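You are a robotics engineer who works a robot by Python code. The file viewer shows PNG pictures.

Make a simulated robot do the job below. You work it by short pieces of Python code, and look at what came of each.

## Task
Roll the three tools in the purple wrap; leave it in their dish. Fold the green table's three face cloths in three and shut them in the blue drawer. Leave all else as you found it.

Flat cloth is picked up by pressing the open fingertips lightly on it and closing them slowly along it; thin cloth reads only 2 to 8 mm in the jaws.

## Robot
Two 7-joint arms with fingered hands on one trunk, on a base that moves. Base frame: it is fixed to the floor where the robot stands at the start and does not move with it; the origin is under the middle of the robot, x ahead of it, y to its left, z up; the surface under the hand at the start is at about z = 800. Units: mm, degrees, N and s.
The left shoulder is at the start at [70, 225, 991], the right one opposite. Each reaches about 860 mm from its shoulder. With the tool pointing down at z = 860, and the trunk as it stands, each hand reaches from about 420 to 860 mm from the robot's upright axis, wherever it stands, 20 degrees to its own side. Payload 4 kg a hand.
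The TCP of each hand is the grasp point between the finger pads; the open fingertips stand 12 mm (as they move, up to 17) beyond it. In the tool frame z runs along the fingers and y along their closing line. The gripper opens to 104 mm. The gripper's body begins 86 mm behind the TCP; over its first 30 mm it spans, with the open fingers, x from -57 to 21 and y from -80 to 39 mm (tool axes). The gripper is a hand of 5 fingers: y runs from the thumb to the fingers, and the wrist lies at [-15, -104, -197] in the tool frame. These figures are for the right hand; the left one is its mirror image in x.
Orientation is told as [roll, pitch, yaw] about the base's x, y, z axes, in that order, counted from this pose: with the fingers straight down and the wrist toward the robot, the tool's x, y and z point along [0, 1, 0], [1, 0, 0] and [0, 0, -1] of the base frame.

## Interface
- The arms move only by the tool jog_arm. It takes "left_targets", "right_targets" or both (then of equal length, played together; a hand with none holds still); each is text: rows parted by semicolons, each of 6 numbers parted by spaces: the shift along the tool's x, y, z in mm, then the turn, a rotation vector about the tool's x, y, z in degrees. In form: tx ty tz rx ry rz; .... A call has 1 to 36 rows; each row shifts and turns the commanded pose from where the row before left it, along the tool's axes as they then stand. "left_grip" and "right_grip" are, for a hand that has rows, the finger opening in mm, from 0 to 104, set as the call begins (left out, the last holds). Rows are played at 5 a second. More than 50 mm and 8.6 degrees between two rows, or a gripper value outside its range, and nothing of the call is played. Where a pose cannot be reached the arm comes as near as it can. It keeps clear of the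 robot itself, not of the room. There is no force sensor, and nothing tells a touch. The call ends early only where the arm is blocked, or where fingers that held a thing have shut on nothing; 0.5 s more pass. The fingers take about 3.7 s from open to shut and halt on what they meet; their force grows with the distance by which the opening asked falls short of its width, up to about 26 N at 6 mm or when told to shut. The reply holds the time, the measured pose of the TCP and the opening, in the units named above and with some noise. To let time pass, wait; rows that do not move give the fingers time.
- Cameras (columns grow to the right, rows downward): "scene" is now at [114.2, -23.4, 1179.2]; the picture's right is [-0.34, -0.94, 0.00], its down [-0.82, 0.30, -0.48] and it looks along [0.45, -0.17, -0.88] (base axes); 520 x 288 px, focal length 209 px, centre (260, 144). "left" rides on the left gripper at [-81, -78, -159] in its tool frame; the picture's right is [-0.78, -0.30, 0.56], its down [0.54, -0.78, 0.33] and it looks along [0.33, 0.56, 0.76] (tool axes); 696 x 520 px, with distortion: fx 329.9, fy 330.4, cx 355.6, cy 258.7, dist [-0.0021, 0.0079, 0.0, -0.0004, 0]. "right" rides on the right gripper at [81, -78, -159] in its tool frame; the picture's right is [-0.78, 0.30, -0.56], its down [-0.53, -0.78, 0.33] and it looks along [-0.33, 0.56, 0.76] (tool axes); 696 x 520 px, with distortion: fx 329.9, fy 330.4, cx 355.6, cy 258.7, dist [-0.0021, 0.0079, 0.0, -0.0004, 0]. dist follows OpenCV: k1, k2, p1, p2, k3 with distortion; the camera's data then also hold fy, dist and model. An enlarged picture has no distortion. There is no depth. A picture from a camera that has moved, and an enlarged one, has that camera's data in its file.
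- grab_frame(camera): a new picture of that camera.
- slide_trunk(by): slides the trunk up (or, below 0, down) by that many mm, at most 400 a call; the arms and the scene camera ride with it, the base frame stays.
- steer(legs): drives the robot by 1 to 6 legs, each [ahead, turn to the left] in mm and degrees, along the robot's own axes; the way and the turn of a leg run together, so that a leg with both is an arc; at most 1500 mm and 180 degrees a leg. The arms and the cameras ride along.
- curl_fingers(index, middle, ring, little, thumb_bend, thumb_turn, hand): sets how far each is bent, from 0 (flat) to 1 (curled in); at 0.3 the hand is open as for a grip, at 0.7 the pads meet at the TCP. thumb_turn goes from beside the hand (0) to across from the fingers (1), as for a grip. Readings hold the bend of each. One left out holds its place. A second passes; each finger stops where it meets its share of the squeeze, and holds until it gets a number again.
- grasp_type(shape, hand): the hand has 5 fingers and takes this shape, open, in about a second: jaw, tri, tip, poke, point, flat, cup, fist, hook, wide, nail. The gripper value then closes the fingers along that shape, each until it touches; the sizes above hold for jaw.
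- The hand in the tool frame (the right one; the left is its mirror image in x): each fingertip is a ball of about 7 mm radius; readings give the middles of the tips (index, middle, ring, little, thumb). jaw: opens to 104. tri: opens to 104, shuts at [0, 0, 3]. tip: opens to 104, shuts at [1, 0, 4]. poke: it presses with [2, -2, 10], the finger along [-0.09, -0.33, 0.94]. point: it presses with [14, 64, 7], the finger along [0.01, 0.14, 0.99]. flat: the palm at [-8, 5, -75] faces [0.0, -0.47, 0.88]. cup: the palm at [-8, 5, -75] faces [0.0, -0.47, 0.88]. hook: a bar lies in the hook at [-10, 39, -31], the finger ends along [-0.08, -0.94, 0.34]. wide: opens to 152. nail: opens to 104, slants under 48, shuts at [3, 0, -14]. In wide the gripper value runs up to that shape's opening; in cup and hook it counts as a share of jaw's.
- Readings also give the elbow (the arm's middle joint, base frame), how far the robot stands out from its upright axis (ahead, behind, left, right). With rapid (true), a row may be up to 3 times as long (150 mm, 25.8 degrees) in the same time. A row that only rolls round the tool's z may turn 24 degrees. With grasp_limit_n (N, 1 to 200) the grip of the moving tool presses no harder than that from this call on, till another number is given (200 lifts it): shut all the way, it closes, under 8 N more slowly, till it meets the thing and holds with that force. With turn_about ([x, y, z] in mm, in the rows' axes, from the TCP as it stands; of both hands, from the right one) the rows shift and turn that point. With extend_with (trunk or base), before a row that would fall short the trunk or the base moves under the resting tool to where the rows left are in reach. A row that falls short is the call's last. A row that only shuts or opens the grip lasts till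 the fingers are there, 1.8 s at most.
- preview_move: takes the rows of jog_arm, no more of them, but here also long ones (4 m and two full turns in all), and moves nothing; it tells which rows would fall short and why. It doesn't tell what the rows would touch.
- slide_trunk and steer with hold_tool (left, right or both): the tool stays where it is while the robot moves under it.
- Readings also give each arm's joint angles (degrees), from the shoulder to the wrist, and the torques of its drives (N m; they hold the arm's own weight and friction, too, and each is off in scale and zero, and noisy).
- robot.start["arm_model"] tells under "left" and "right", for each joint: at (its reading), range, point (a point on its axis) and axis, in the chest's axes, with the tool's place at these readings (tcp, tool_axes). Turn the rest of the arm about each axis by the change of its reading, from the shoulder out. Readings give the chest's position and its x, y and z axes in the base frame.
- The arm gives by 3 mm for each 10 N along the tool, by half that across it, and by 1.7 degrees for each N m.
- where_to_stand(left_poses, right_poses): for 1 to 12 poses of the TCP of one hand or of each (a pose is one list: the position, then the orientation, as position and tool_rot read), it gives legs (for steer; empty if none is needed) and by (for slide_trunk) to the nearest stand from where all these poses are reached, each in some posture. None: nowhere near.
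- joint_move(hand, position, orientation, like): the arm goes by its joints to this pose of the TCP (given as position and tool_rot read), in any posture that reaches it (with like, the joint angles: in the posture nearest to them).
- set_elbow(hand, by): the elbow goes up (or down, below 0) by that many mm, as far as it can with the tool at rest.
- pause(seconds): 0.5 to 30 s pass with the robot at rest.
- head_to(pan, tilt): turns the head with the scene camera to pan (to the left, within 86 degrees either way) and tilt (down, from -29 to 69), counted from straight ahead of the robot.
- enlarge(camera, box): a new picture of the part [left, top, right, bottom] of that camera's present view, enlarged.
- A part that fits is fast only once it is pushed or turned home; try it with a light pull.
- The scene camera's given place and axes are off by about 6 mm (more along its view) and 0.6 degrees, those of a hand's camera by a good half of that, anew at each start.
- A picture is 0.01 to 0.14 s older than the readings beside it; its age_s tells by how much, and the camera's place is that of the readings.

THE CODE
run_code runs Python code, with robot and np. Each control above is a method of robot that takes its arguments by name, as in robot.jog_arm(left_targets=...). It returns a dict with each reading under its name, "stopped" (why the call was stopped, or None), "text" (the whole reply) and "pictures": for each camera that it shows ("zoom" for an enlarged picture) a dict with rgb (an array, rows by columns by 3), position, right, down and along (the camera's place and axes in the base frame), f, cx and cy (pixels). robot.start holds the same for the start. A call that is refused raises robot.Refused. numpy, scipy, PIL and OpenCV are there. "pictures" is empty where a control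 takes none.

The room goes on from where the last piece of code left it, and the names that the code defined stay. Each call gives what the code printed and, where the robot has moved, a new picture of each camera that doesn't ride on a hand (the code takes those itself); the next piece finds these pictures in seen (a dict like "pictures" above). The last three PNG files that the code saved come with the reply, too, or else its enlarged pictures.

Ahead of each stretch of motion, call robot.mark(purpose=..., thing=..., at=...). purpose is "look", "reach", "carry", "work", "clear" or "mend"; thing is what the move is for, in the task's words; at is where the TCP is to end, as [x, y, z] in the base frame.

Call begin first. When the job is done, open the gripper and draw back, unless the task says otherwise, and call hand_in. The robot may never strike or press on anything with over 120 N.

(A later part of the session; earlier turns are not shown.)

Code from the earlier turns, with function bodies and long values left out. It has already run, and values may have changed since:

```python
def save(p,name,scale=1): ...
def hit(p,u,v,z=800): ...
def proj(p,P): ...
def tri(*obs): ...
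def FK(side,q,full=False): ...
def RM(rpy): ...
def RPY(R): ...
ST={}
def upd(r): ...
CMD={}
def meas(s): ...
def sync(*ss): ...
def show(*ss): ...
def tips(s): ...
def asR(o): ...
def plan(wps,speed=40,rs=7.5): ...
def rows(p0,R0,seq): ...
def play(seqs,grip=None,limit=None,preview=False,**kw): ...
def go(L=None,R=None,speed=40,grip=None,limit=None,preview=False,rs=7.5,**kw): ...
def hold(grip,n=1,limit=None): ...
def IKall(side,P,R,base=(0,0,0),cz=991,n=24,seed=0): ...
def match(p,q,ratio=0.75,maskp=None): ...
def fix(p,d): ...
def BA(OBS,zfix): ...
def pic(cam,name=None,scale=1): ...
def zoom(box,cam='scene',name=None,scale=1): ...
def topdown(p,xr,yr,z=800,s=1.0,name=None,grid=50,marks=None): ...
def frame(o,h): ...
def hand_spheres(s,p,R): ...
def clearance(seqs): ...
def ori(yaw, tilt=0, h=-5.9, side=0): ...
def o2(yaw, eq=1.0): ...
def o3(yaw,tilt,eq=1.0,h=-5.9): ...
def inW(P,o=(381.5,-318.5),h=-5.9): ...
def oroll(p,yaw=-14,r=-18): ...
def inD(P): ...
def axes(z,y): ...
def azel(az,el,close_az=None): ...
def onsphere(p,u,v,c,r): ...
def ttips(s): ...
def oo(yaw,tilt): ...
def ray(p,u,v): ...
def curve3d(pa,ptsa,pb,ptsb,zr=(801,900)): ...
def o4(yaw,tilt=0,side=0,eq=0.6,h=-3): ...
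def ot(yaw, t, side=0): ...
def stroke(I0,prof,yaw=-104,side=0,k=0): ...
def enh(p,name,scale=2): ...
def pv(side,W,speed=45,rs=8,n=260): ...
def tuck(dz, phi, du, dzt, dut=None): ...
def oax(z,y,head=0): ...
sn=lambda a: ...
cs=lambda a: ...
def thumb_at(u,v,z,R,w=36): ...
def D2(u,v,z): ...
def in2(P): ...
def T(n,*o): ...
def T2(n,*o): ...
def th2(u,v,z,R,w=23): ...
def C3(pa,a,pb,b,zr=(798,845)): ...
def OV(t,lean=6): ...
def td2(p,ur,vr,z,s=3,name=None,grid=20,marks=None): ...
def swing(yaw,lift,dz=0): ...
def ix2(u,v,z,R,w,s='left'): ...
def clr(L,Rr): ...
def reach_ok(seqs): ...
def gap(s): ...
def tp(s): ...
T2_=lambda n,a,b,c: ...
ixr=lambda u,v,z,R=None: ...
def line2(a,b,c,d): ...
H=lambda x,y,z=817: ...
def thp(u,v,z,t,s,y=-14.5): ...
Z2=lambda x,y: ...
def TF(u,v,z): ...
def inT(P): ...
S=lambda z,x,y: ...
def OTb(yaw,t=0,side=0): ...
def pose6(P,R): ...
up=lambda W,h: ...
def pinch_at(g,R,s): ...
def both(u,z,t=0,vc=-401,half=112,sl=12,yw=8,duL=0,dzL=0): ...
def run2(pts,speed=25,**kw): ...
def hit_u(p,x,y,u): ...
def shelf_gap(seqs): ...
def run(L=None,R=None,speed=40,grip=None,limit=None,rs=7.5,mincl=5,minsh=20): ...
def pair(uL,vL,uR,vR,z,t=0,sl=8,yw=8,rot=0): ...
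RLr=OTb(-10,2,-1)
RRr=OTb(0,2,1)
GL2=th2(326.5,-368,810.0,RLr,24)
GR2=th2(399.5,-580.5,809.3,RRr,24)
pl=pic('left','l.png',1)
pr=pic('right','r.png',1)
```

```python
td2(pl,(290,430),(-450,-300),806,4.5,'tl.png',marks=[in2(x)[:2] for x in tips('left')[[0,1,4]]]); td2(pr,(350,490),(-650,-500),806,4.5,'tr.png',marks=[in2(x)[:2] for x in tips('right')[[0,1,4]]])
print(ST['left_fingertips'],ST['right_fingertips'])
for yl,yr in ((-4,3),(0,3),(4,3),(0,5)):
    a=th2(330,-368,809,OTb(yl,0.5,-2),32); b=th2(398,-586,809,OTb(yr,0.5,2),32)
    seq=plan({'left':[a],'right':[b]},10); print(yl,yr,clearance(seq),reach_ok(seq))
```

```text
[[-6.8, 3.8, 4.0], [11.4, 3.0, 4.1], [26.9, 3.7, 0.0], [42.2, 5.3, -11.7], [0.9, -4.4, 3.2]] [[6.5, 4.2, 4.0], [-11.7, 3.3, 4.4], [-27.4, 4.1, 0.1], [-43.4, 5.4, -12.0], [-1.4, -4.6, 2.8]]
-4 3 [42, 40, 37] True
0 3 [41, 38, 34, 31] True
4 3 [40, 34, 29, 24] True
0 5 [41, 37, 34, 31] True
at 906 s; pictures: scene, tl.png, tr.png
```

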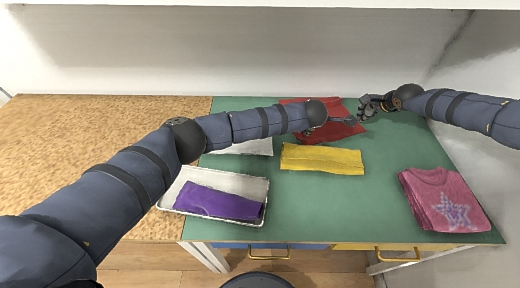

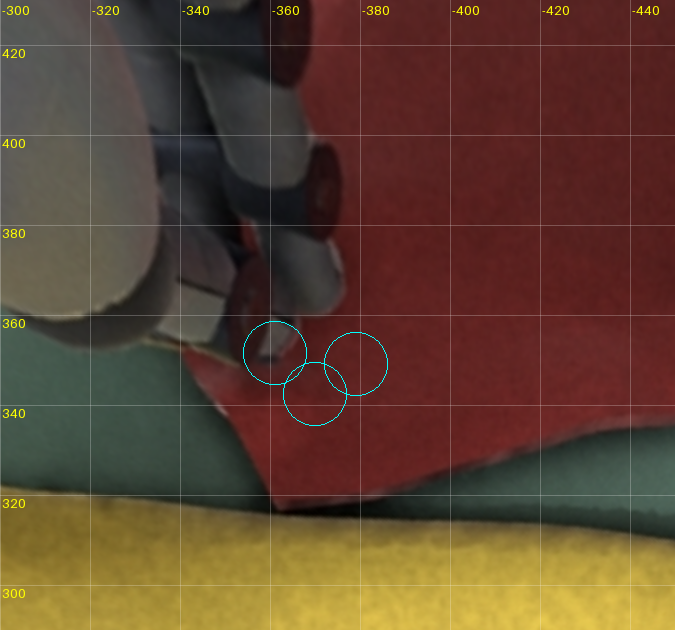

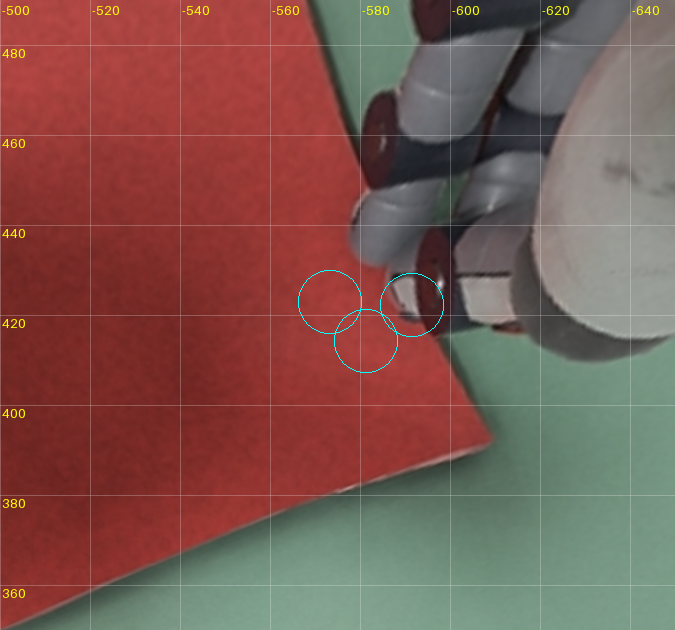

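```python
RLr=OTb(0,0.5,-0.7); RRr=OTb(5,0.5,0.7)
GL2=th2(323.5,-368,809.3,RLr,36); GR2=th2(386.5,-577,808.6,RRr,36)
robot.mark(purpose='mend',thing='red face cloth',at=[float(x) for x in GR2[0]])
print(run([up(GL2,14),GL2],[up(GR2,14),GR2],[4,6],grip={'left':36,'right':36})); show(); tp('left'); tp('right')
print(ST['left_fingertips'],ST['right_fingertips'])
z1=zoom([250,250,450,400],'right','zr.png'); z2=zoom([290,250,490,400],'left','zl.png')
```

```text
True
left pos [ 703.2 -248.3  814.3] rot [-0.9, -0.8, -5.0] err [ 0.8 -1.1  1.8] w 34.7 elbow [485.0, 64.0, 1061.0] q [64.7, -8.3, -84.7, 53.1, 27.8, -68.8, 76.5]
right pos [ 747.3 -457.4  814.8] rot [0.9, -0.8, 0.4] err [-0.1  1.2  3. ] w 36.7 elbow [366.0, -493.0, 1153.0] q [82.5, 37.5, -115.7, 56.5, -86.3, 24.3, -165.8]
t 907.9 stopped None
left [[376.7, -375.2, 810.9], [374.8, -357.9, 810.4], [376.3, -340.8, 813.1], [377.9, -326.0, 827.1], [323.6, -369.4, 811.1]] gap 53.5
right [[436.0, -565.6, 810.5], [437.3, -582.0, 811.6], [438.7, -598.5, 815.4], [443.4, -614.5, 826.4], [386.6, -575.8, 811.4]] gap 50.5
[[-6.0, 26.9, 3.9], [11.3, 24.9, 4.1], [28.3, 26.4, 1.1], [42.9, 28.2, -13.1], [-0.3, -26.3, 2.8]] [[5.7, 24.9, 4.7], [-10.8, 24.7, 3.4], [-27.3, 24.6, -0.7], [-43.5, 28.0, -11.9], [0.0, -25.2, 3.0]]
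at 908 s; pictures: scene, zr.png, zl.png
```

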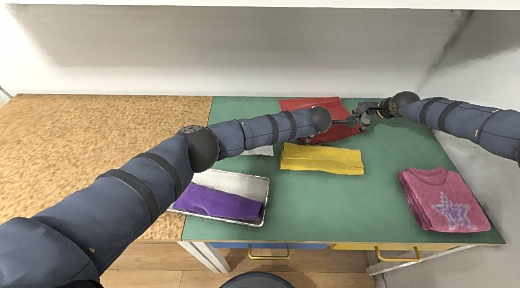

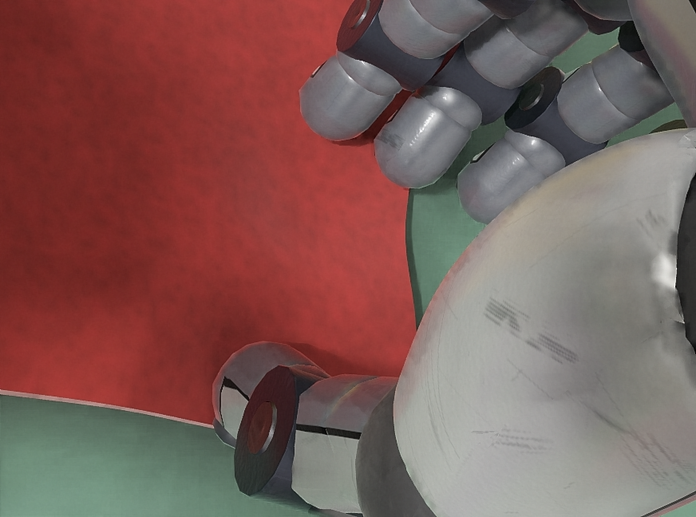

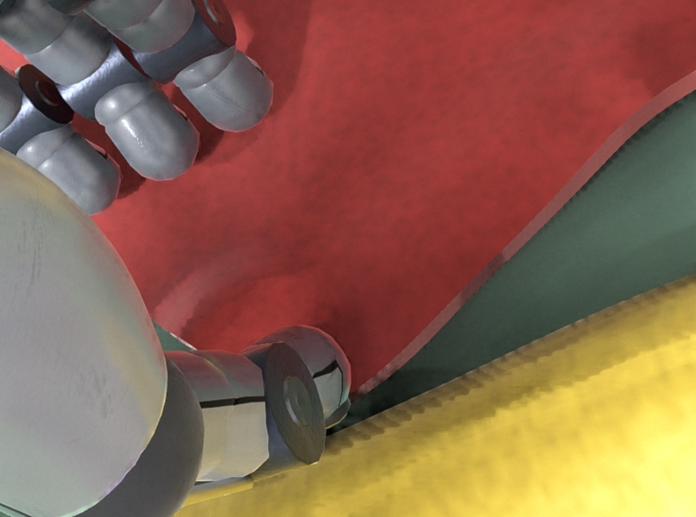

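```python
r=play({'left':[up(CMD['left'],-0.5)]*12,'right':[CMD['right']]*12},{'left':0,'right':0},14)
show(); tp('left'); tp('right')
z1=zoom([250,250,450,400],'right','zr.png'); z2=zoom([290,250,490,400],'left','zl.png')
```

```text
left pos [ 703.  -248.2  814.9] rot [-0.9, -0.8, -5.0] err [ 0.6 -1.   2.9] w 0.0 elbow [485.0, 63.0, 1061.0] q [64.7, -8.4, -84.6, 53.0, 27.8, -68.9, 76.5]
right pos [ 747.  -457.1  815.8] rot [0.9, -0.8, 0.4] err [-0.4  1.5  4. ] w 0.0 elbow [366.0, -493.0, 1154.0] q [82.6, 37.5, -115.7, 56.6, -86.4, 24.4, -165.7]
t 912.4 stopped None
left [[354.0, -378.2, 810.1], [354.7, -358.6, 809.7], [349.9, -341.4, 815.0], [351.2, -325.7, 826.3], [340.5, -368.7, 810.7]] gap 16.6
right [[414.9, -565.7, 811.0], [416.0, -583.9, 810.8], [413.9, -600.2, 815.7], [417.4, -615.8, 827.1], [402.3, -575.1, 811.5]] gap 15.8
at 912 s; pictures: scene, zr.png, zl.png
```

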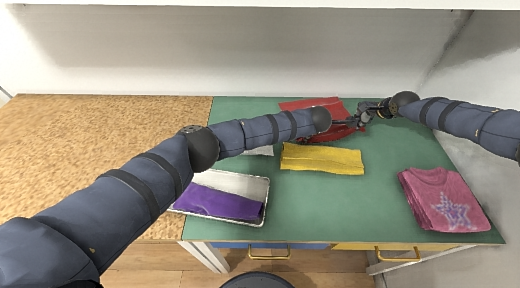

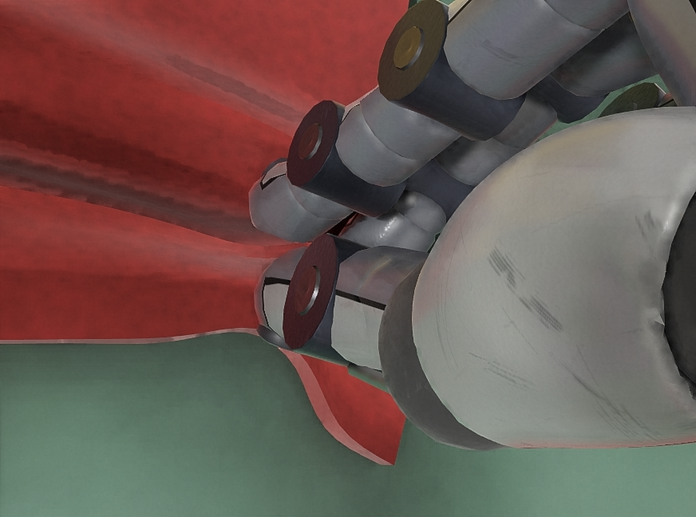

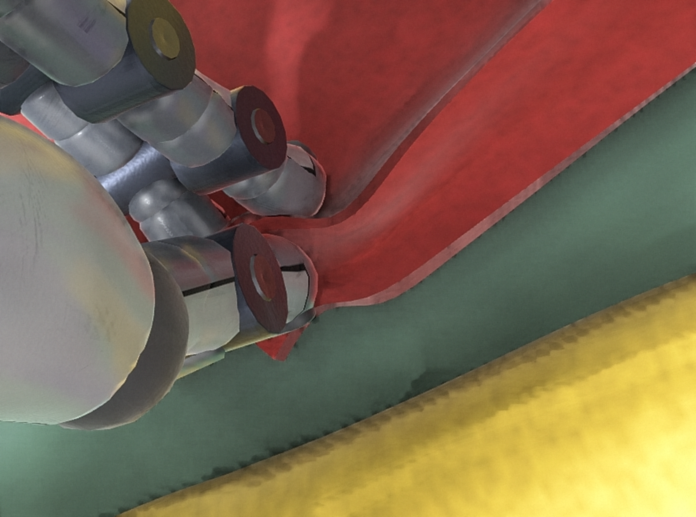

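```python
Lw=[up(CMD['left'],25),(D2(352,-360,900),OTb(-5,10,-4))]; Rw=[up(CMD['right'],25),(D2(385,-574,900),OTb(2,10,4))]
robot.mark(purpose='carry',thing='red face cloth',at=[float(x) for x in Rw[-1][0]])
print(run(Lw,Rw,[12,20])); show(); tp('left'); tp('right')
ps=pic('scene','s.png',2); pl=pic('left','l.png',1); pr=pic('right','r.png',1)
```

```text
True
left pos [ 706.8 -239.2  899.3] rot [-4.0, -10.0, -9.9] err [ 0.7  0.3 -0.7] w 0.0 elbow [513.0, 117.0, 1087.0] q [70.3, 1.6, -84.9, 74.3, 24.7, -72.9, 80.5]
right pos [ 721.  -454.8  900.7] rot [4.1, -10.0, -2.8] err [0.3 0.7 0.7] w 0.0 elbow [309.0, -543.0, 1208.0] q [95.7, 50.7, -121.4, 81.0, -115.1, 21.3, -131.8]
t 914.8 stopped None
left [[356.9, -369.6, 895.8], [359.4, -350.1, 894.4], [355.5, -332.3, 897.9], [356.5, -316.0, 908.5], [344.3, -359.0, 893.7]] gap 16.6
right [[389.9, -565.5, 897.0], [390.2, -583.7, 895.7], [386.6, -600.1, 899.1], [387.6, -616.5, 909.8], [378.3, -573.9, 895.8]] gap 14.4
at 915 s; pictures: scene, s.png, l.png, r.png
```

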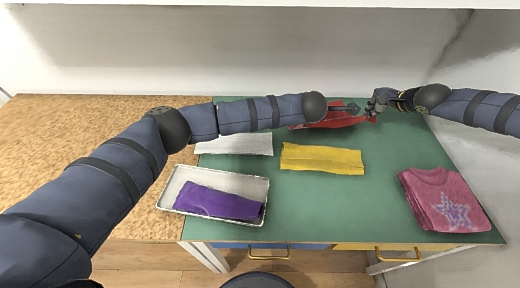

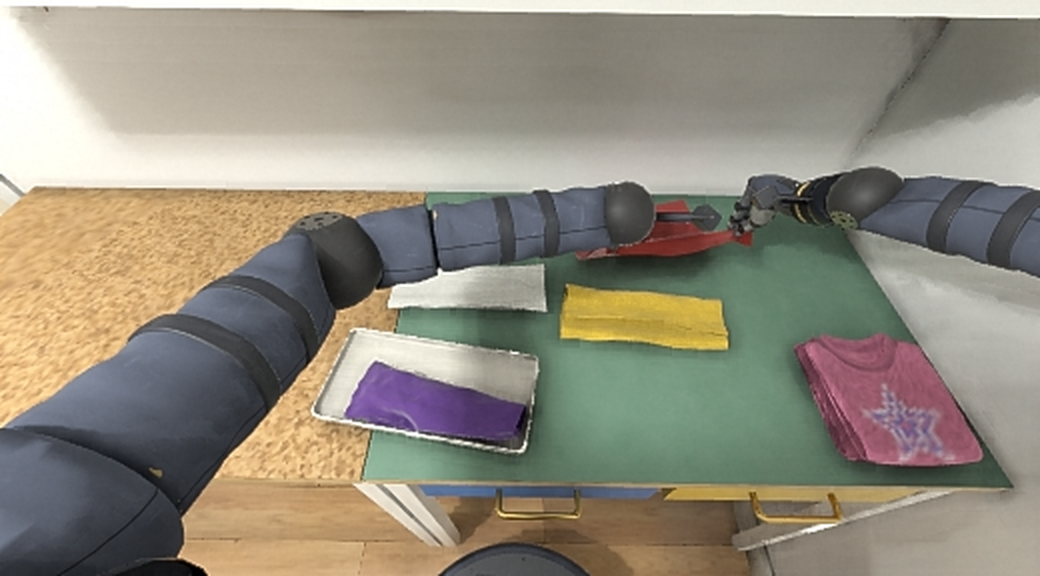

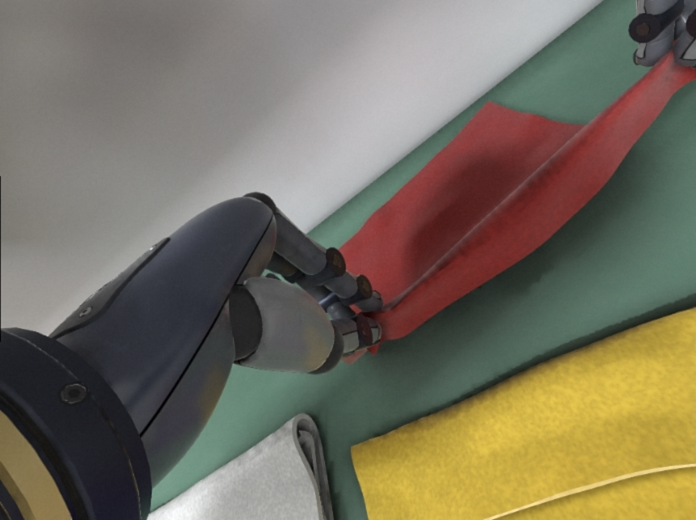

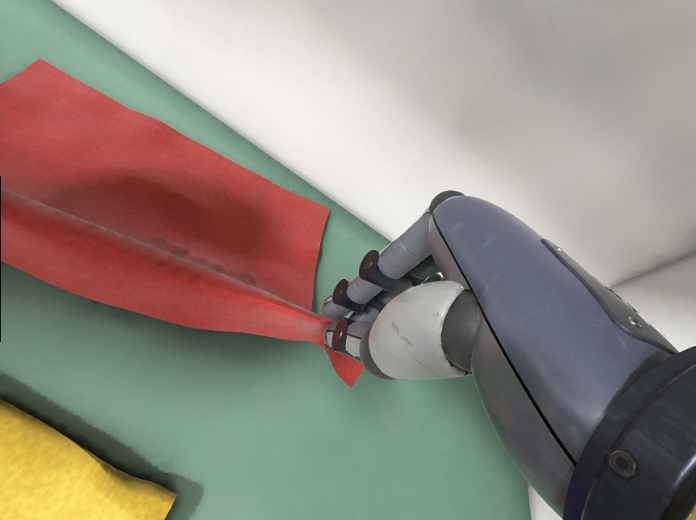

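```python
VR=-412
pts=[pair(362,-345,375,-557,985,24,7,5),both(345,1085,36,VR-8,106,9,6)]
seq=plan({'left':[p[0] for p in pts],'right':[p[1] for p in pts]},25); print(clearance(seq),shelf_gap(seq),reach_ok(seq))
print([round(float(np.linalg.norm(a[0]-b[0]))) for a,b in zip(seq['left'],seq['right'])])
robot.mark(purpose='carry',thing='red face cloth',at=[float(x) for x in pts[-1][1][0]])
print(run2(pts,25)); show(); tp('left'); tp('right')
ps=pic('scene','s.png',2); pl=pic('left','l.png',1); pr=pic('right','r.png',1)
```

```text
[35, 41, 47, 53, 57, 62, 67, 72] 58 True
[215, 214, 213, 212, 212, 212, 212, 212]
True
left pos [ 703.2 -192.  1084.8] rot [-9.0, -36.3, -11.0] err [ 0.1  1.1 -0.2] w 0.0 elbow [533.0, 199.0, 1143.0] q [79.8, 16.4, -82.1, 104.6, 9.5, -80.9, 87.2]
right pos [ 684.6 -404.3 1084.8] rot [9.2, -36.0, 1.4] err [-0.3 -0.  -0.2] w 0.0 elbow [207.0, -586.0, 1204.0] q [94.5, 70.6, -98.5, 109.1, -146.7, 22.7, -111.9]
t 917.0 stopped None
left [[349.5, -323.4, 1084.6], [354.0, -304.2, 1082.4], [350.3, -286.1, 1081.8], [348.0, -268.5, 1090.0], [340.8, -312.4, 1076.8]] gap 16.0
right [[349.3, -517.6, 1084.2], [353.5, -535.4, 1082.6], [349.9, -552.3, 1081.5], [348.4, -569.9, 1090.1], [340.6, -526.5, 1077.3]] gap 14.3
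at 918 s; pictures: scene, s.png, l.png, r.png
```

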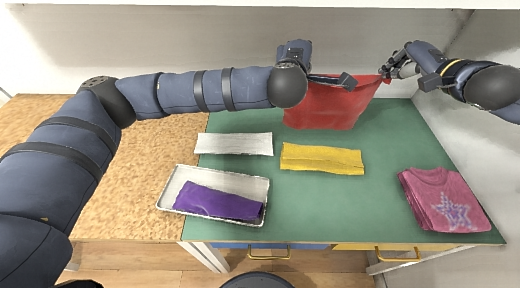

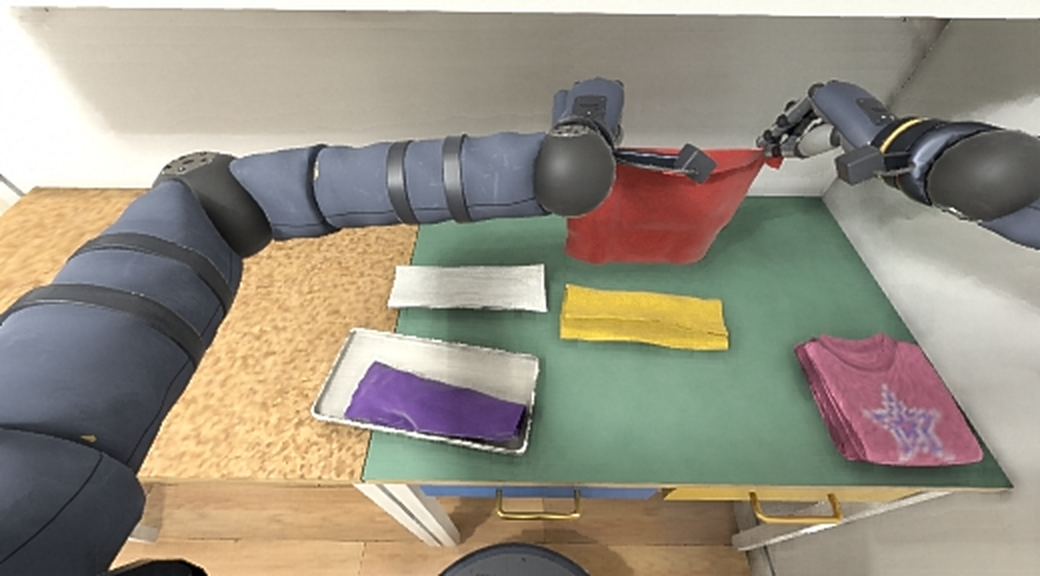

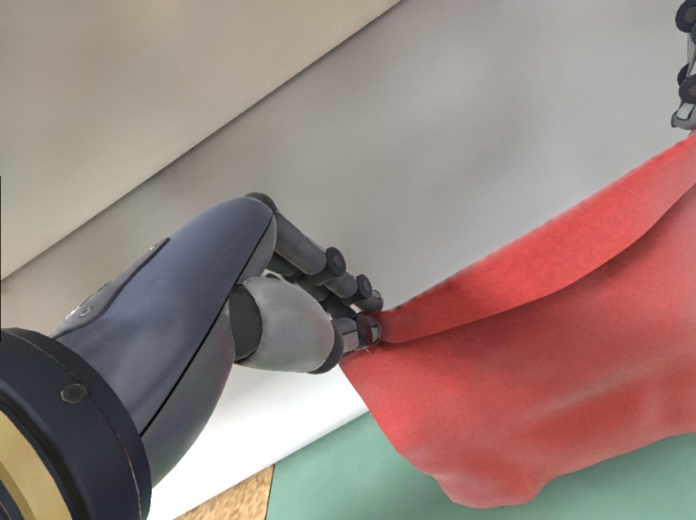

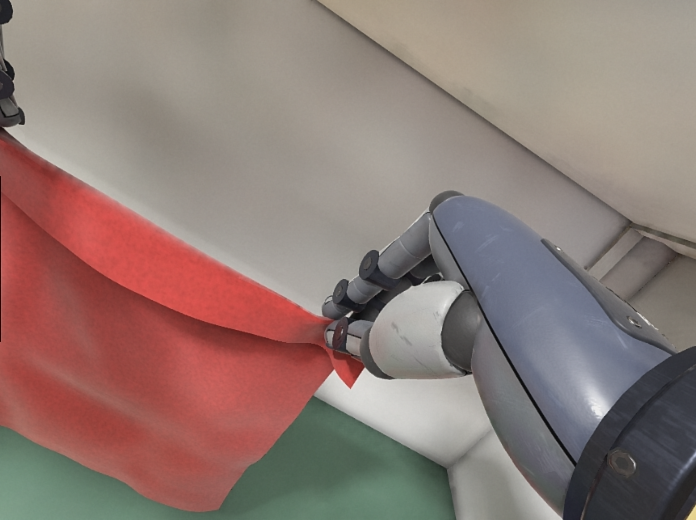

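```python
zs=zoom([275,85,375,141],'scene','zs.png',2)
T('BR',(pr,218,511),S(ps,703,261)); T('BL',(pl,433,476),S(ps,567,248)); T('Bm',(pl,530,503),S(ps,598,264))
print(np.round(in2(np.array(ST['right_elbow'])),0),{k:ST[k] for k in ST if 'base' in k or 'chest' in k or 'trunk' in k or 'stand' in k})
```

```text
BR [ 722.7 -422.8  818.6] [2.3, 2.3] [ 384.2 -541.2  818.6]
BL [ 736.9 -161.2  874.7] [15.1, 15.1] [ 375.9 -279.4  874.7]
Bm [ 714.5 -219.9  836.7] [4.1, 4.1] [ 358.6 -339.8  836.7]
[-116. -748. 1204.] {'trunk travel left (down, up)': [-692.0, 248.0], 'stands out': [670.0, 270.0, 360.0, 600.0], 'chest position': [101.5, -30.9, 1196.9], 'chest axes': [[0.9857, -0.1685, -0.0008], [0.1685, 0.9857, 0.0003], [0.0007, -0.0004, 1.0]]}
at 921 s; pictures: zs.png
```

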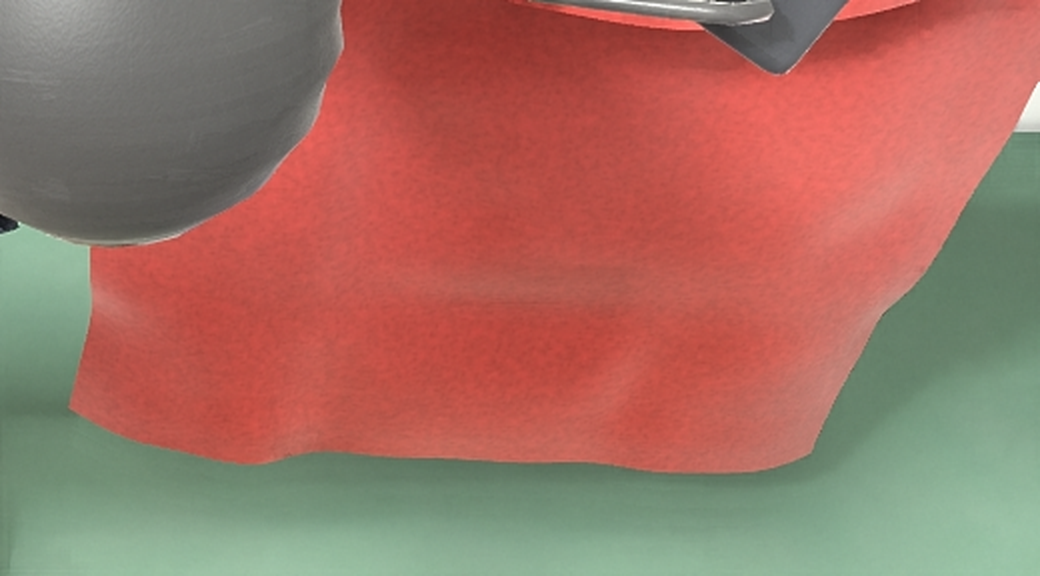

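```python
zs=zoom([275,85,375,141],'scene','zs.png',2); zl=zoom([380,400,560,520],'left','zl.png'); zr=zoom([110,400,290,520],'right','zr.png')
```

```text
at 921 s; pictures: zs.png, zl.png, zr.png
```

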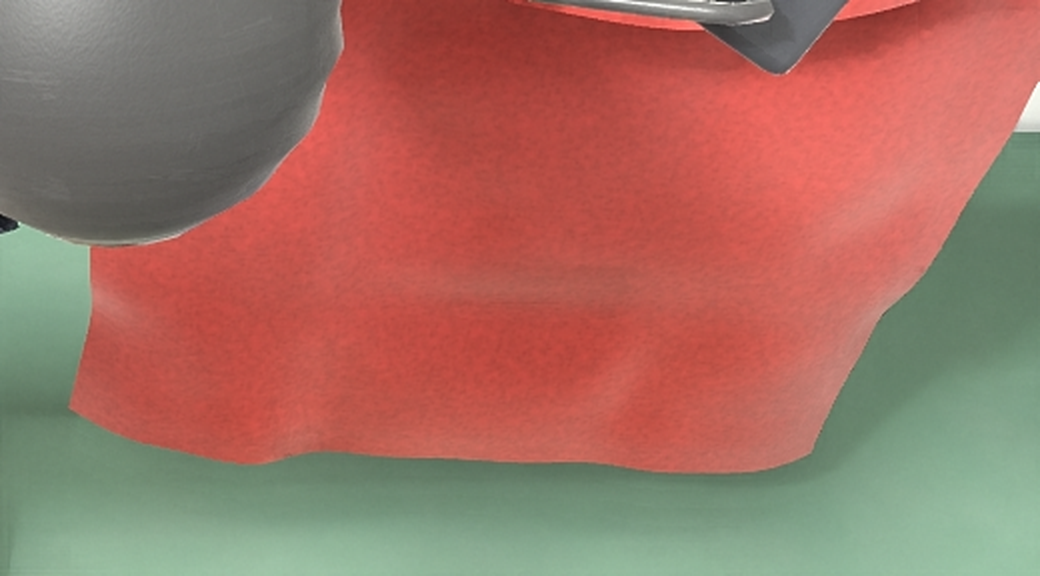

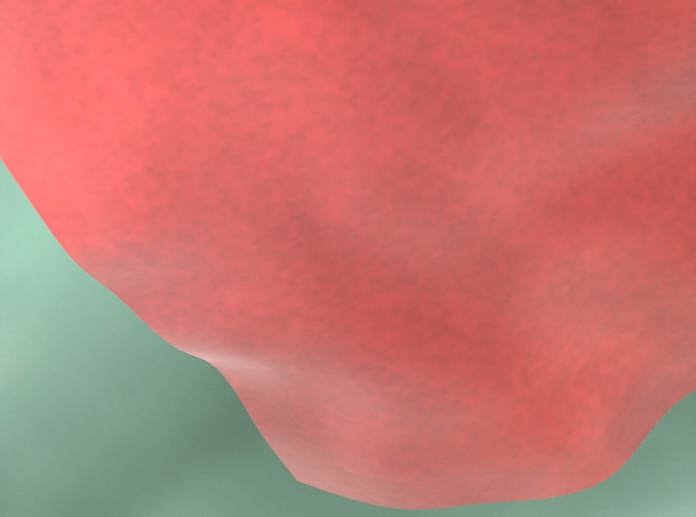

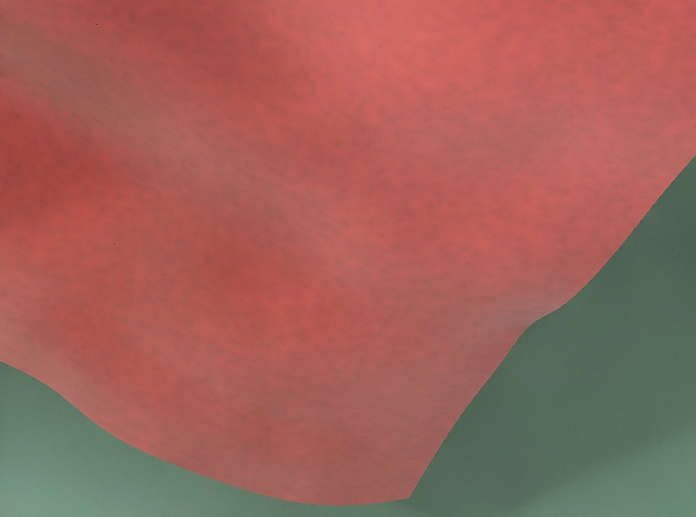

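```python
T('BL',(zl,297,480),S(zs,70,407)); T('BR',(zr,409,498),S(zs,812,452));
```

```text
BL [ 728.  -159.2  860. ] [0.9, 0.9] [ 366.9 -278.1  860. ]
BR [ 707.1 -417.2  842.1] [0.2, 0.2] [ 368.2 -537.   842.1]
at 921 s; pictures: none, as the robot has not moved
```

```python
robot.mark(purpose='carry',thing='red face cloth',at=[float(x) for x in D2(170,-512,1085)])
r=upd(robot.steer(legs=[[-176,0]])); print(r['text'][:300]); sync(); show()
for s in ('left','right'): print(s,np.round(in2(meas(s)[0]),1),gap(s))
print(np.round(in2(np.array(ST['chest position'])),1),ST['chest axes'])
ps=pic('scene','s.png',2); pl=pic('left','l.png',1); pr=pic('right','r.png',1)
```

```text
time_s: 922.7
left_position: [526.6, -159.0, 1085.9]
left_tool_rot: [-9.0, -36.3, -10.7]
left_gripper_width: 0.0
left_shape: jaw
left_bend: [0.67, 0.7, 0.72, 0.72, 0.7, 1.0]
left_fingertips: [[-9.2, 4.4, 5.0], [10.5, 5.0, 5.1], [27.5, 0.2, -0.5], [43.1, 1.7, -12.1], [0.7, -8.1, 3.9]]
left_joint angl
left pos [ 526.6 -159.  1085.9] rot [-9.0, -36.3, -10.7] err [0. 0. 0.] w 0.0 elbow [356.0, 231.0, 1142.0] q [79.8, 16.3, -82.1, 104.5, 9.5, -80.7, 87.2]
right pos [ 508.9 -371.1 1086.2] rot [9.2, -36.1, 1.7] err [0. 0. 0.] w 0.0 elbow [34.0, -556.0, 1204.0] q [94.5, 70.6, -98.5, 109.0, -146.7, 22.6, -111.9]
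t 922.7 stopped None
left [ 166.2 -295.2 1085.9] 16.0
right [ 166.8 -508.  1086.2] 14.3
[-448.2 -189.  1197. ] [[0.9866, -0.1632, 0.0015], [0.1632, 0.9866, 0.0001], [-0.0015, 0.0002, 1.0]]
at 923 s; pictures: scene, s.png, l.png, r.png
```

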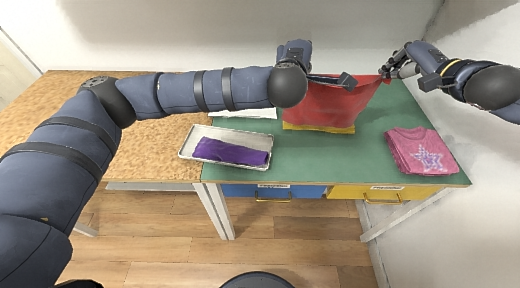

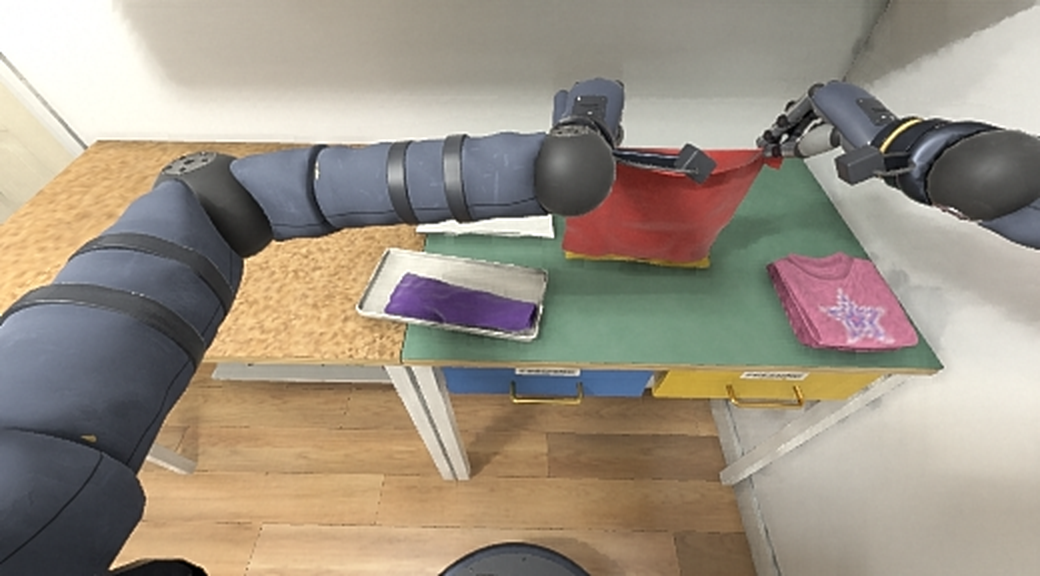

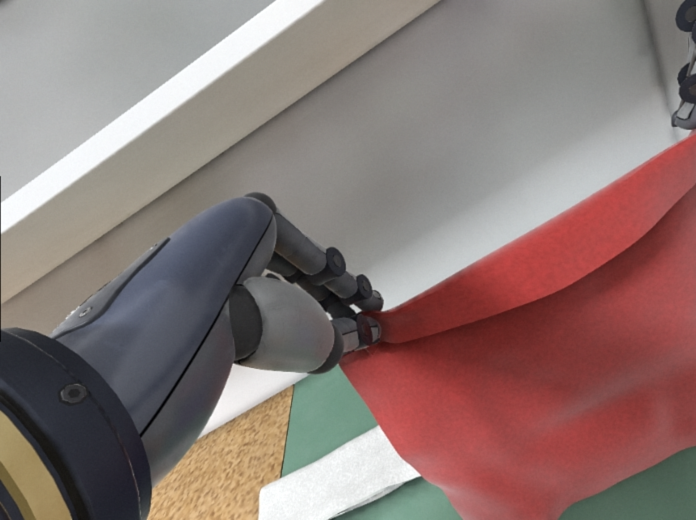

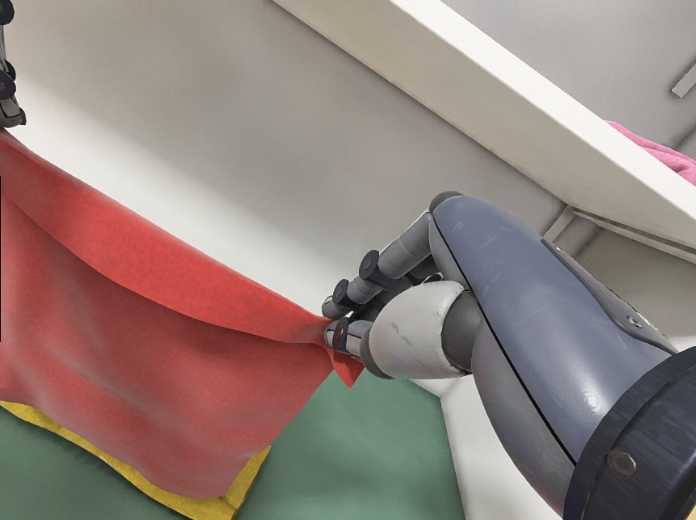

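```python
zs=zoom([270,95,370,151],'scene','zs.png',2); zr=zoom([110,400,290,520],'right','zr.png'); zd=zoom([205,165,425,225],'scene','zd.png',2)
print('corner',np.round(in2(hit(ps,403/2,360/2,800.5)),1),'right corner',np.round(in2(hit(ps,942/2,369/2,800.5)),1))
```

```text
corner [ -1.6  -2.7 800.5] right corner [   0.8 -855.3  800.5]
at 928 s; pictures: zs.png, zr.png, zd.png
```

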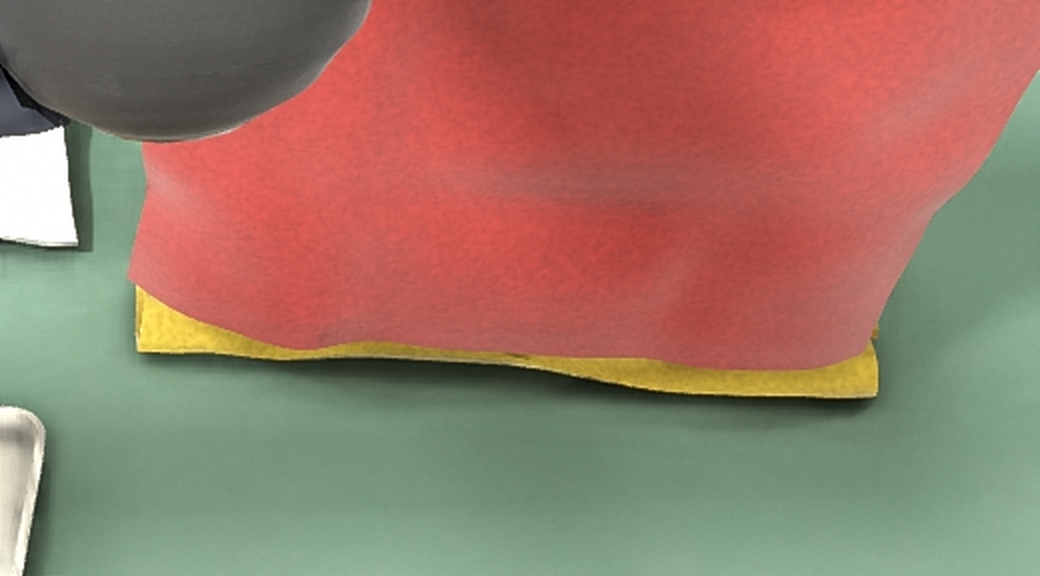

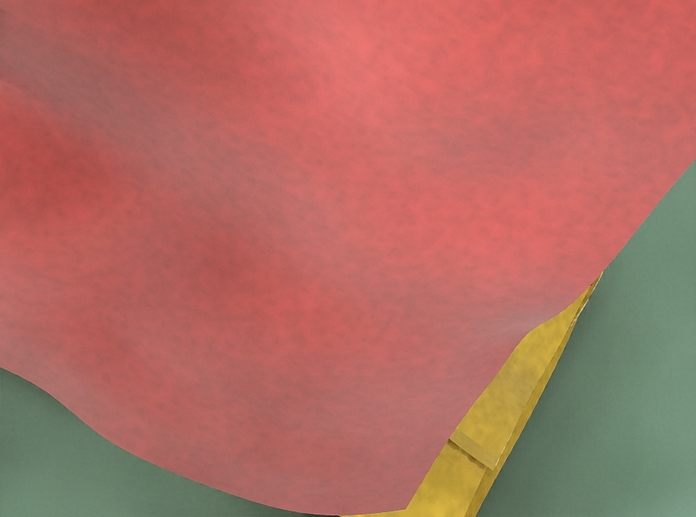

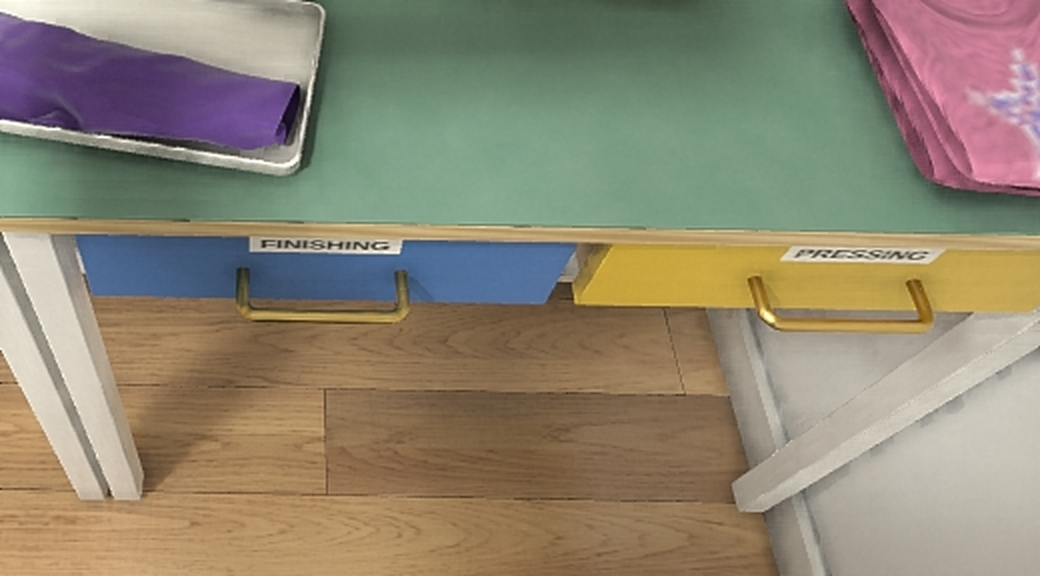

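```python
VR=-413
pts=[both(167,1048,32,VR+1,106,9,6,2,-14),both(138,1012,28,VR,106,9,6,5,-12),both(84,955,22,VR,106,9,6,9,-8),both(28,905,16,VR,106,9,6,12,-4),both(-20,878,12,VR,106,9,6,14,0)]
seq=plan({'left':[p[0] for p in pts],'right':[p[1] for p in pts]},22); print(clearance(seq),shelf_gap(seq),reach_ok(seq))
robot.mark(purpose='work',thing='red face cloth',at=[float(x) for x in pts[-1][1][0]])
print(run2(pts,22)); show(); tp('left'); tp('right')
ps=pic('scene','s.png',2); pl=pic('left','l.png',1); pr=pic('right','r.png',1)
```

```text
[73, 72, 71, 70, 69, 68, 68, 67, 66, 65, 64, 64, 63, 62] 141 True
True
left pos [ 355.  -156.7  877.2] rot [-9.2, -12.0, -10.8] err [ 1.  -0.7 -0.8] w 0.0 elbow [317.0, 212.0, 1031.0] q [59.7, 11.9, -92.1, 113.8, 9.6, -93.0, 98.7]
right pos [ 323.8 -366.6  877.2] rot [9.3, -12.0, 1.0] err [ 1.9 -0.6 -0.8] w 0.0 elbow [-55.0, -564.0, 1179.0] q [74.0, 85.5, -105.9, 126.0, -158.3, 26.4, -107.2]
t 931.4 stopped None
left [[-0.9, -317.9, 874.7], [2.3, -298.7, 871.7], [-1.1, -280.6, 873.4], [0.2, -263.4, 882.5], [-12.6, -307.5, 871.3]] gap 16.0
right [[-14.0, -511.0, 874.4], [-10.8, -529.0, 872.0], [-14.5, -545.9, 873.2], [-12.3, -563.0, 882.4], [-24.8, -520.1, 872.0]] gap 14.4
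at 932 s; pictures: scene, s.png, l.png, r.png
```

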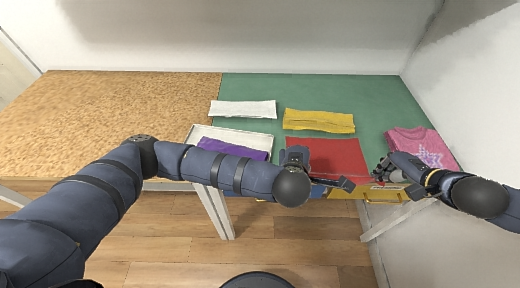

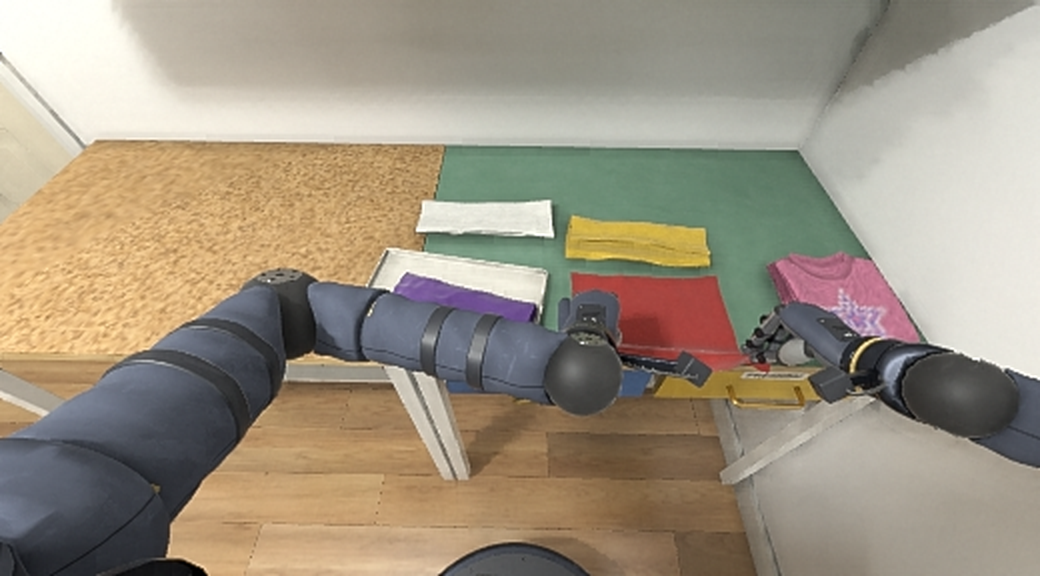

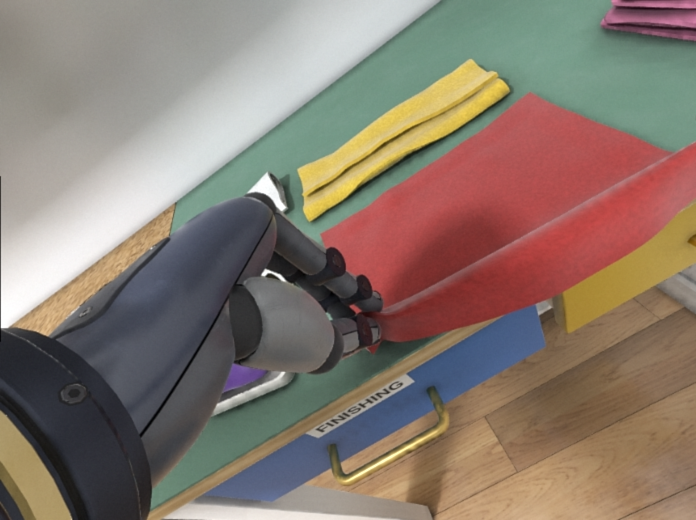

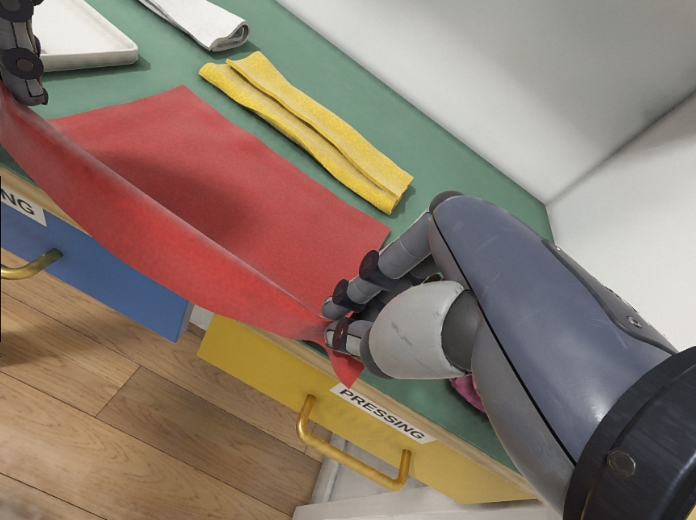

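```python
T('FL',(pl,321,234),(pr,184,85),S(ps,572,273)); T('FR',(pl,531,93),(pr,390,230),S(ps,716,277))
td2(pr,(-40,330),(-600,-230),806,2,'tr.png')
print(np.round(in2(np.array(ST['right_elbow'])),0))
z1=zoom([270,270,420,400],'right','zr.png'); z2=zoom([320,270,470,385],'left','zl.png')
```

```text
FL [ 543.  -146.3  806.4] [1.0, 1.0, 0.4] [ 181.5 -281.1  806.4]
FR [ 519.3 -411.3  803.6] [0.4, 0.6, 0.9] [ 180.6 -547.2  803.6]
[-379. -749. 1179.]
at 932 s; pictures: tr.png, zr.png, zl.png
```

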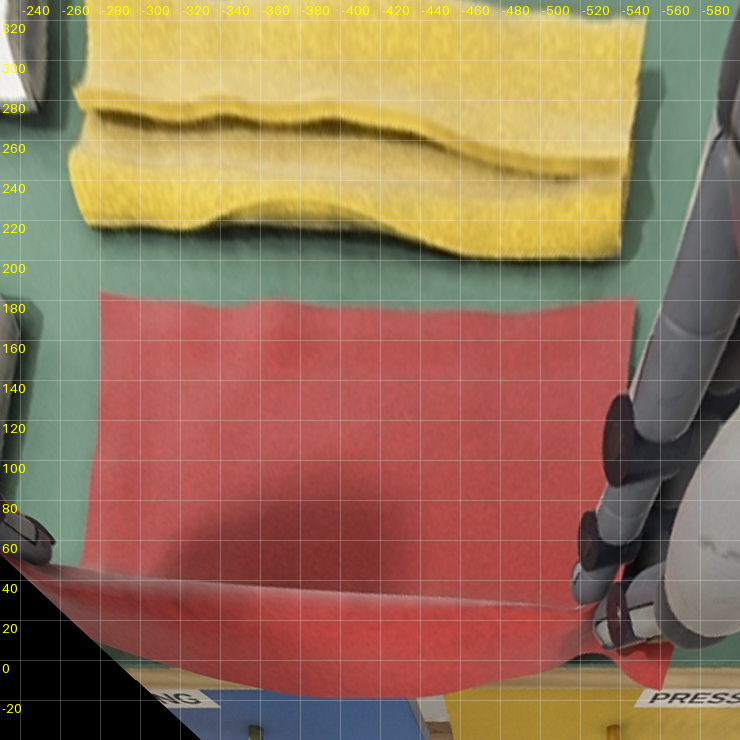

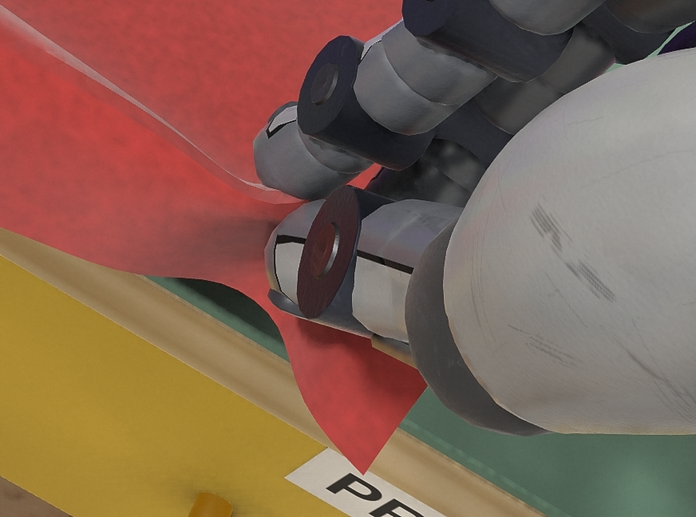

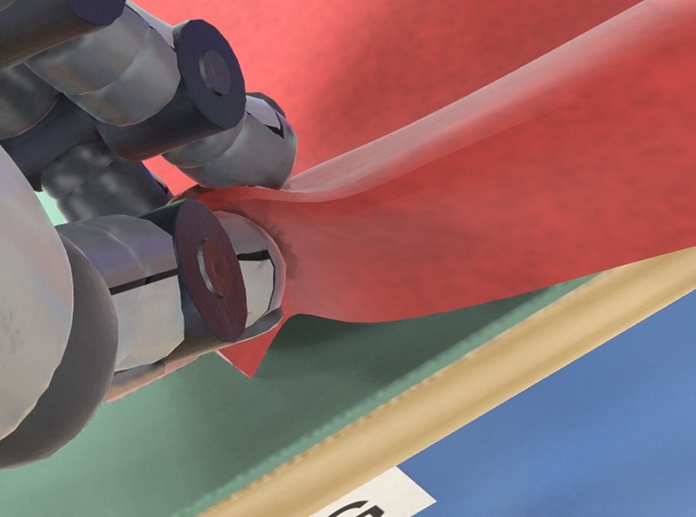

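```python
pts=[pair(10,-306,4,-519,871,5,9,6),pair(26,-305,28,-518,857,-2,8,6),pair(38,-304,46,-517,842,-9,8,6),pair(44,-304,55,-517,829,-14,8,6)]
seq=plan({'left':[p[0] for p in pts],'right':[p[1] for p in pts]},15); print(clearance(seq),shelf_gap(seq),reach_ok(seq))
robot.mark(purpose='work',thing='red face cloth',at=[float(x) for x in pts[-1][1][0]])
print(run2(pts,15)); show(); tp('left'); tp('right')
ps=pic('scene','s.png',2); pl=pic('left','l.png',1); pr=pic('right','r.png',1)
```

```text
[60, 58, 53, 48, 46, 43, 41] 298 True
True
left pos [ 405.9 -157.9  828.4] rot [-8.2, 14.2, -10.9] err [ 1.8 -0.6 -0.6] w 0.0 elbow [321.0, 203.0, 1039.0] q [60.7, 10.5, -81.5, 89.8, 40.6, -79.9, 80.1]
right pos [ 397.9 -371.2  828.6] rot [7.9, 14.0, 1.2] err [ 1.1 -0.7 -0.4] w 0.0 elbow [92.0, -535.0, 1178.0] q [86.6, 59.6, -113.2, 97.2, -103.5, 41.0, -142.8]
t 933.5 stopped None
left [[48.3, -314.6, 823.8], [49.3, -294.3, 821.6], [48.1, -277.2, 825.0], [53.5, -260.6, 833.6], [36.4, -304.0, 826.5]] gap 16.1
right [[58.5, -509.5, 823.7], [59.6, -527.8, 822.4], [58.2, -544.4, 825.3], [64.5, -560.8, 833.8], [47.9, -518.6, 826.9]] gap 14.3
at 934 s; pictures: scene, s.png, l.png, r.png
```

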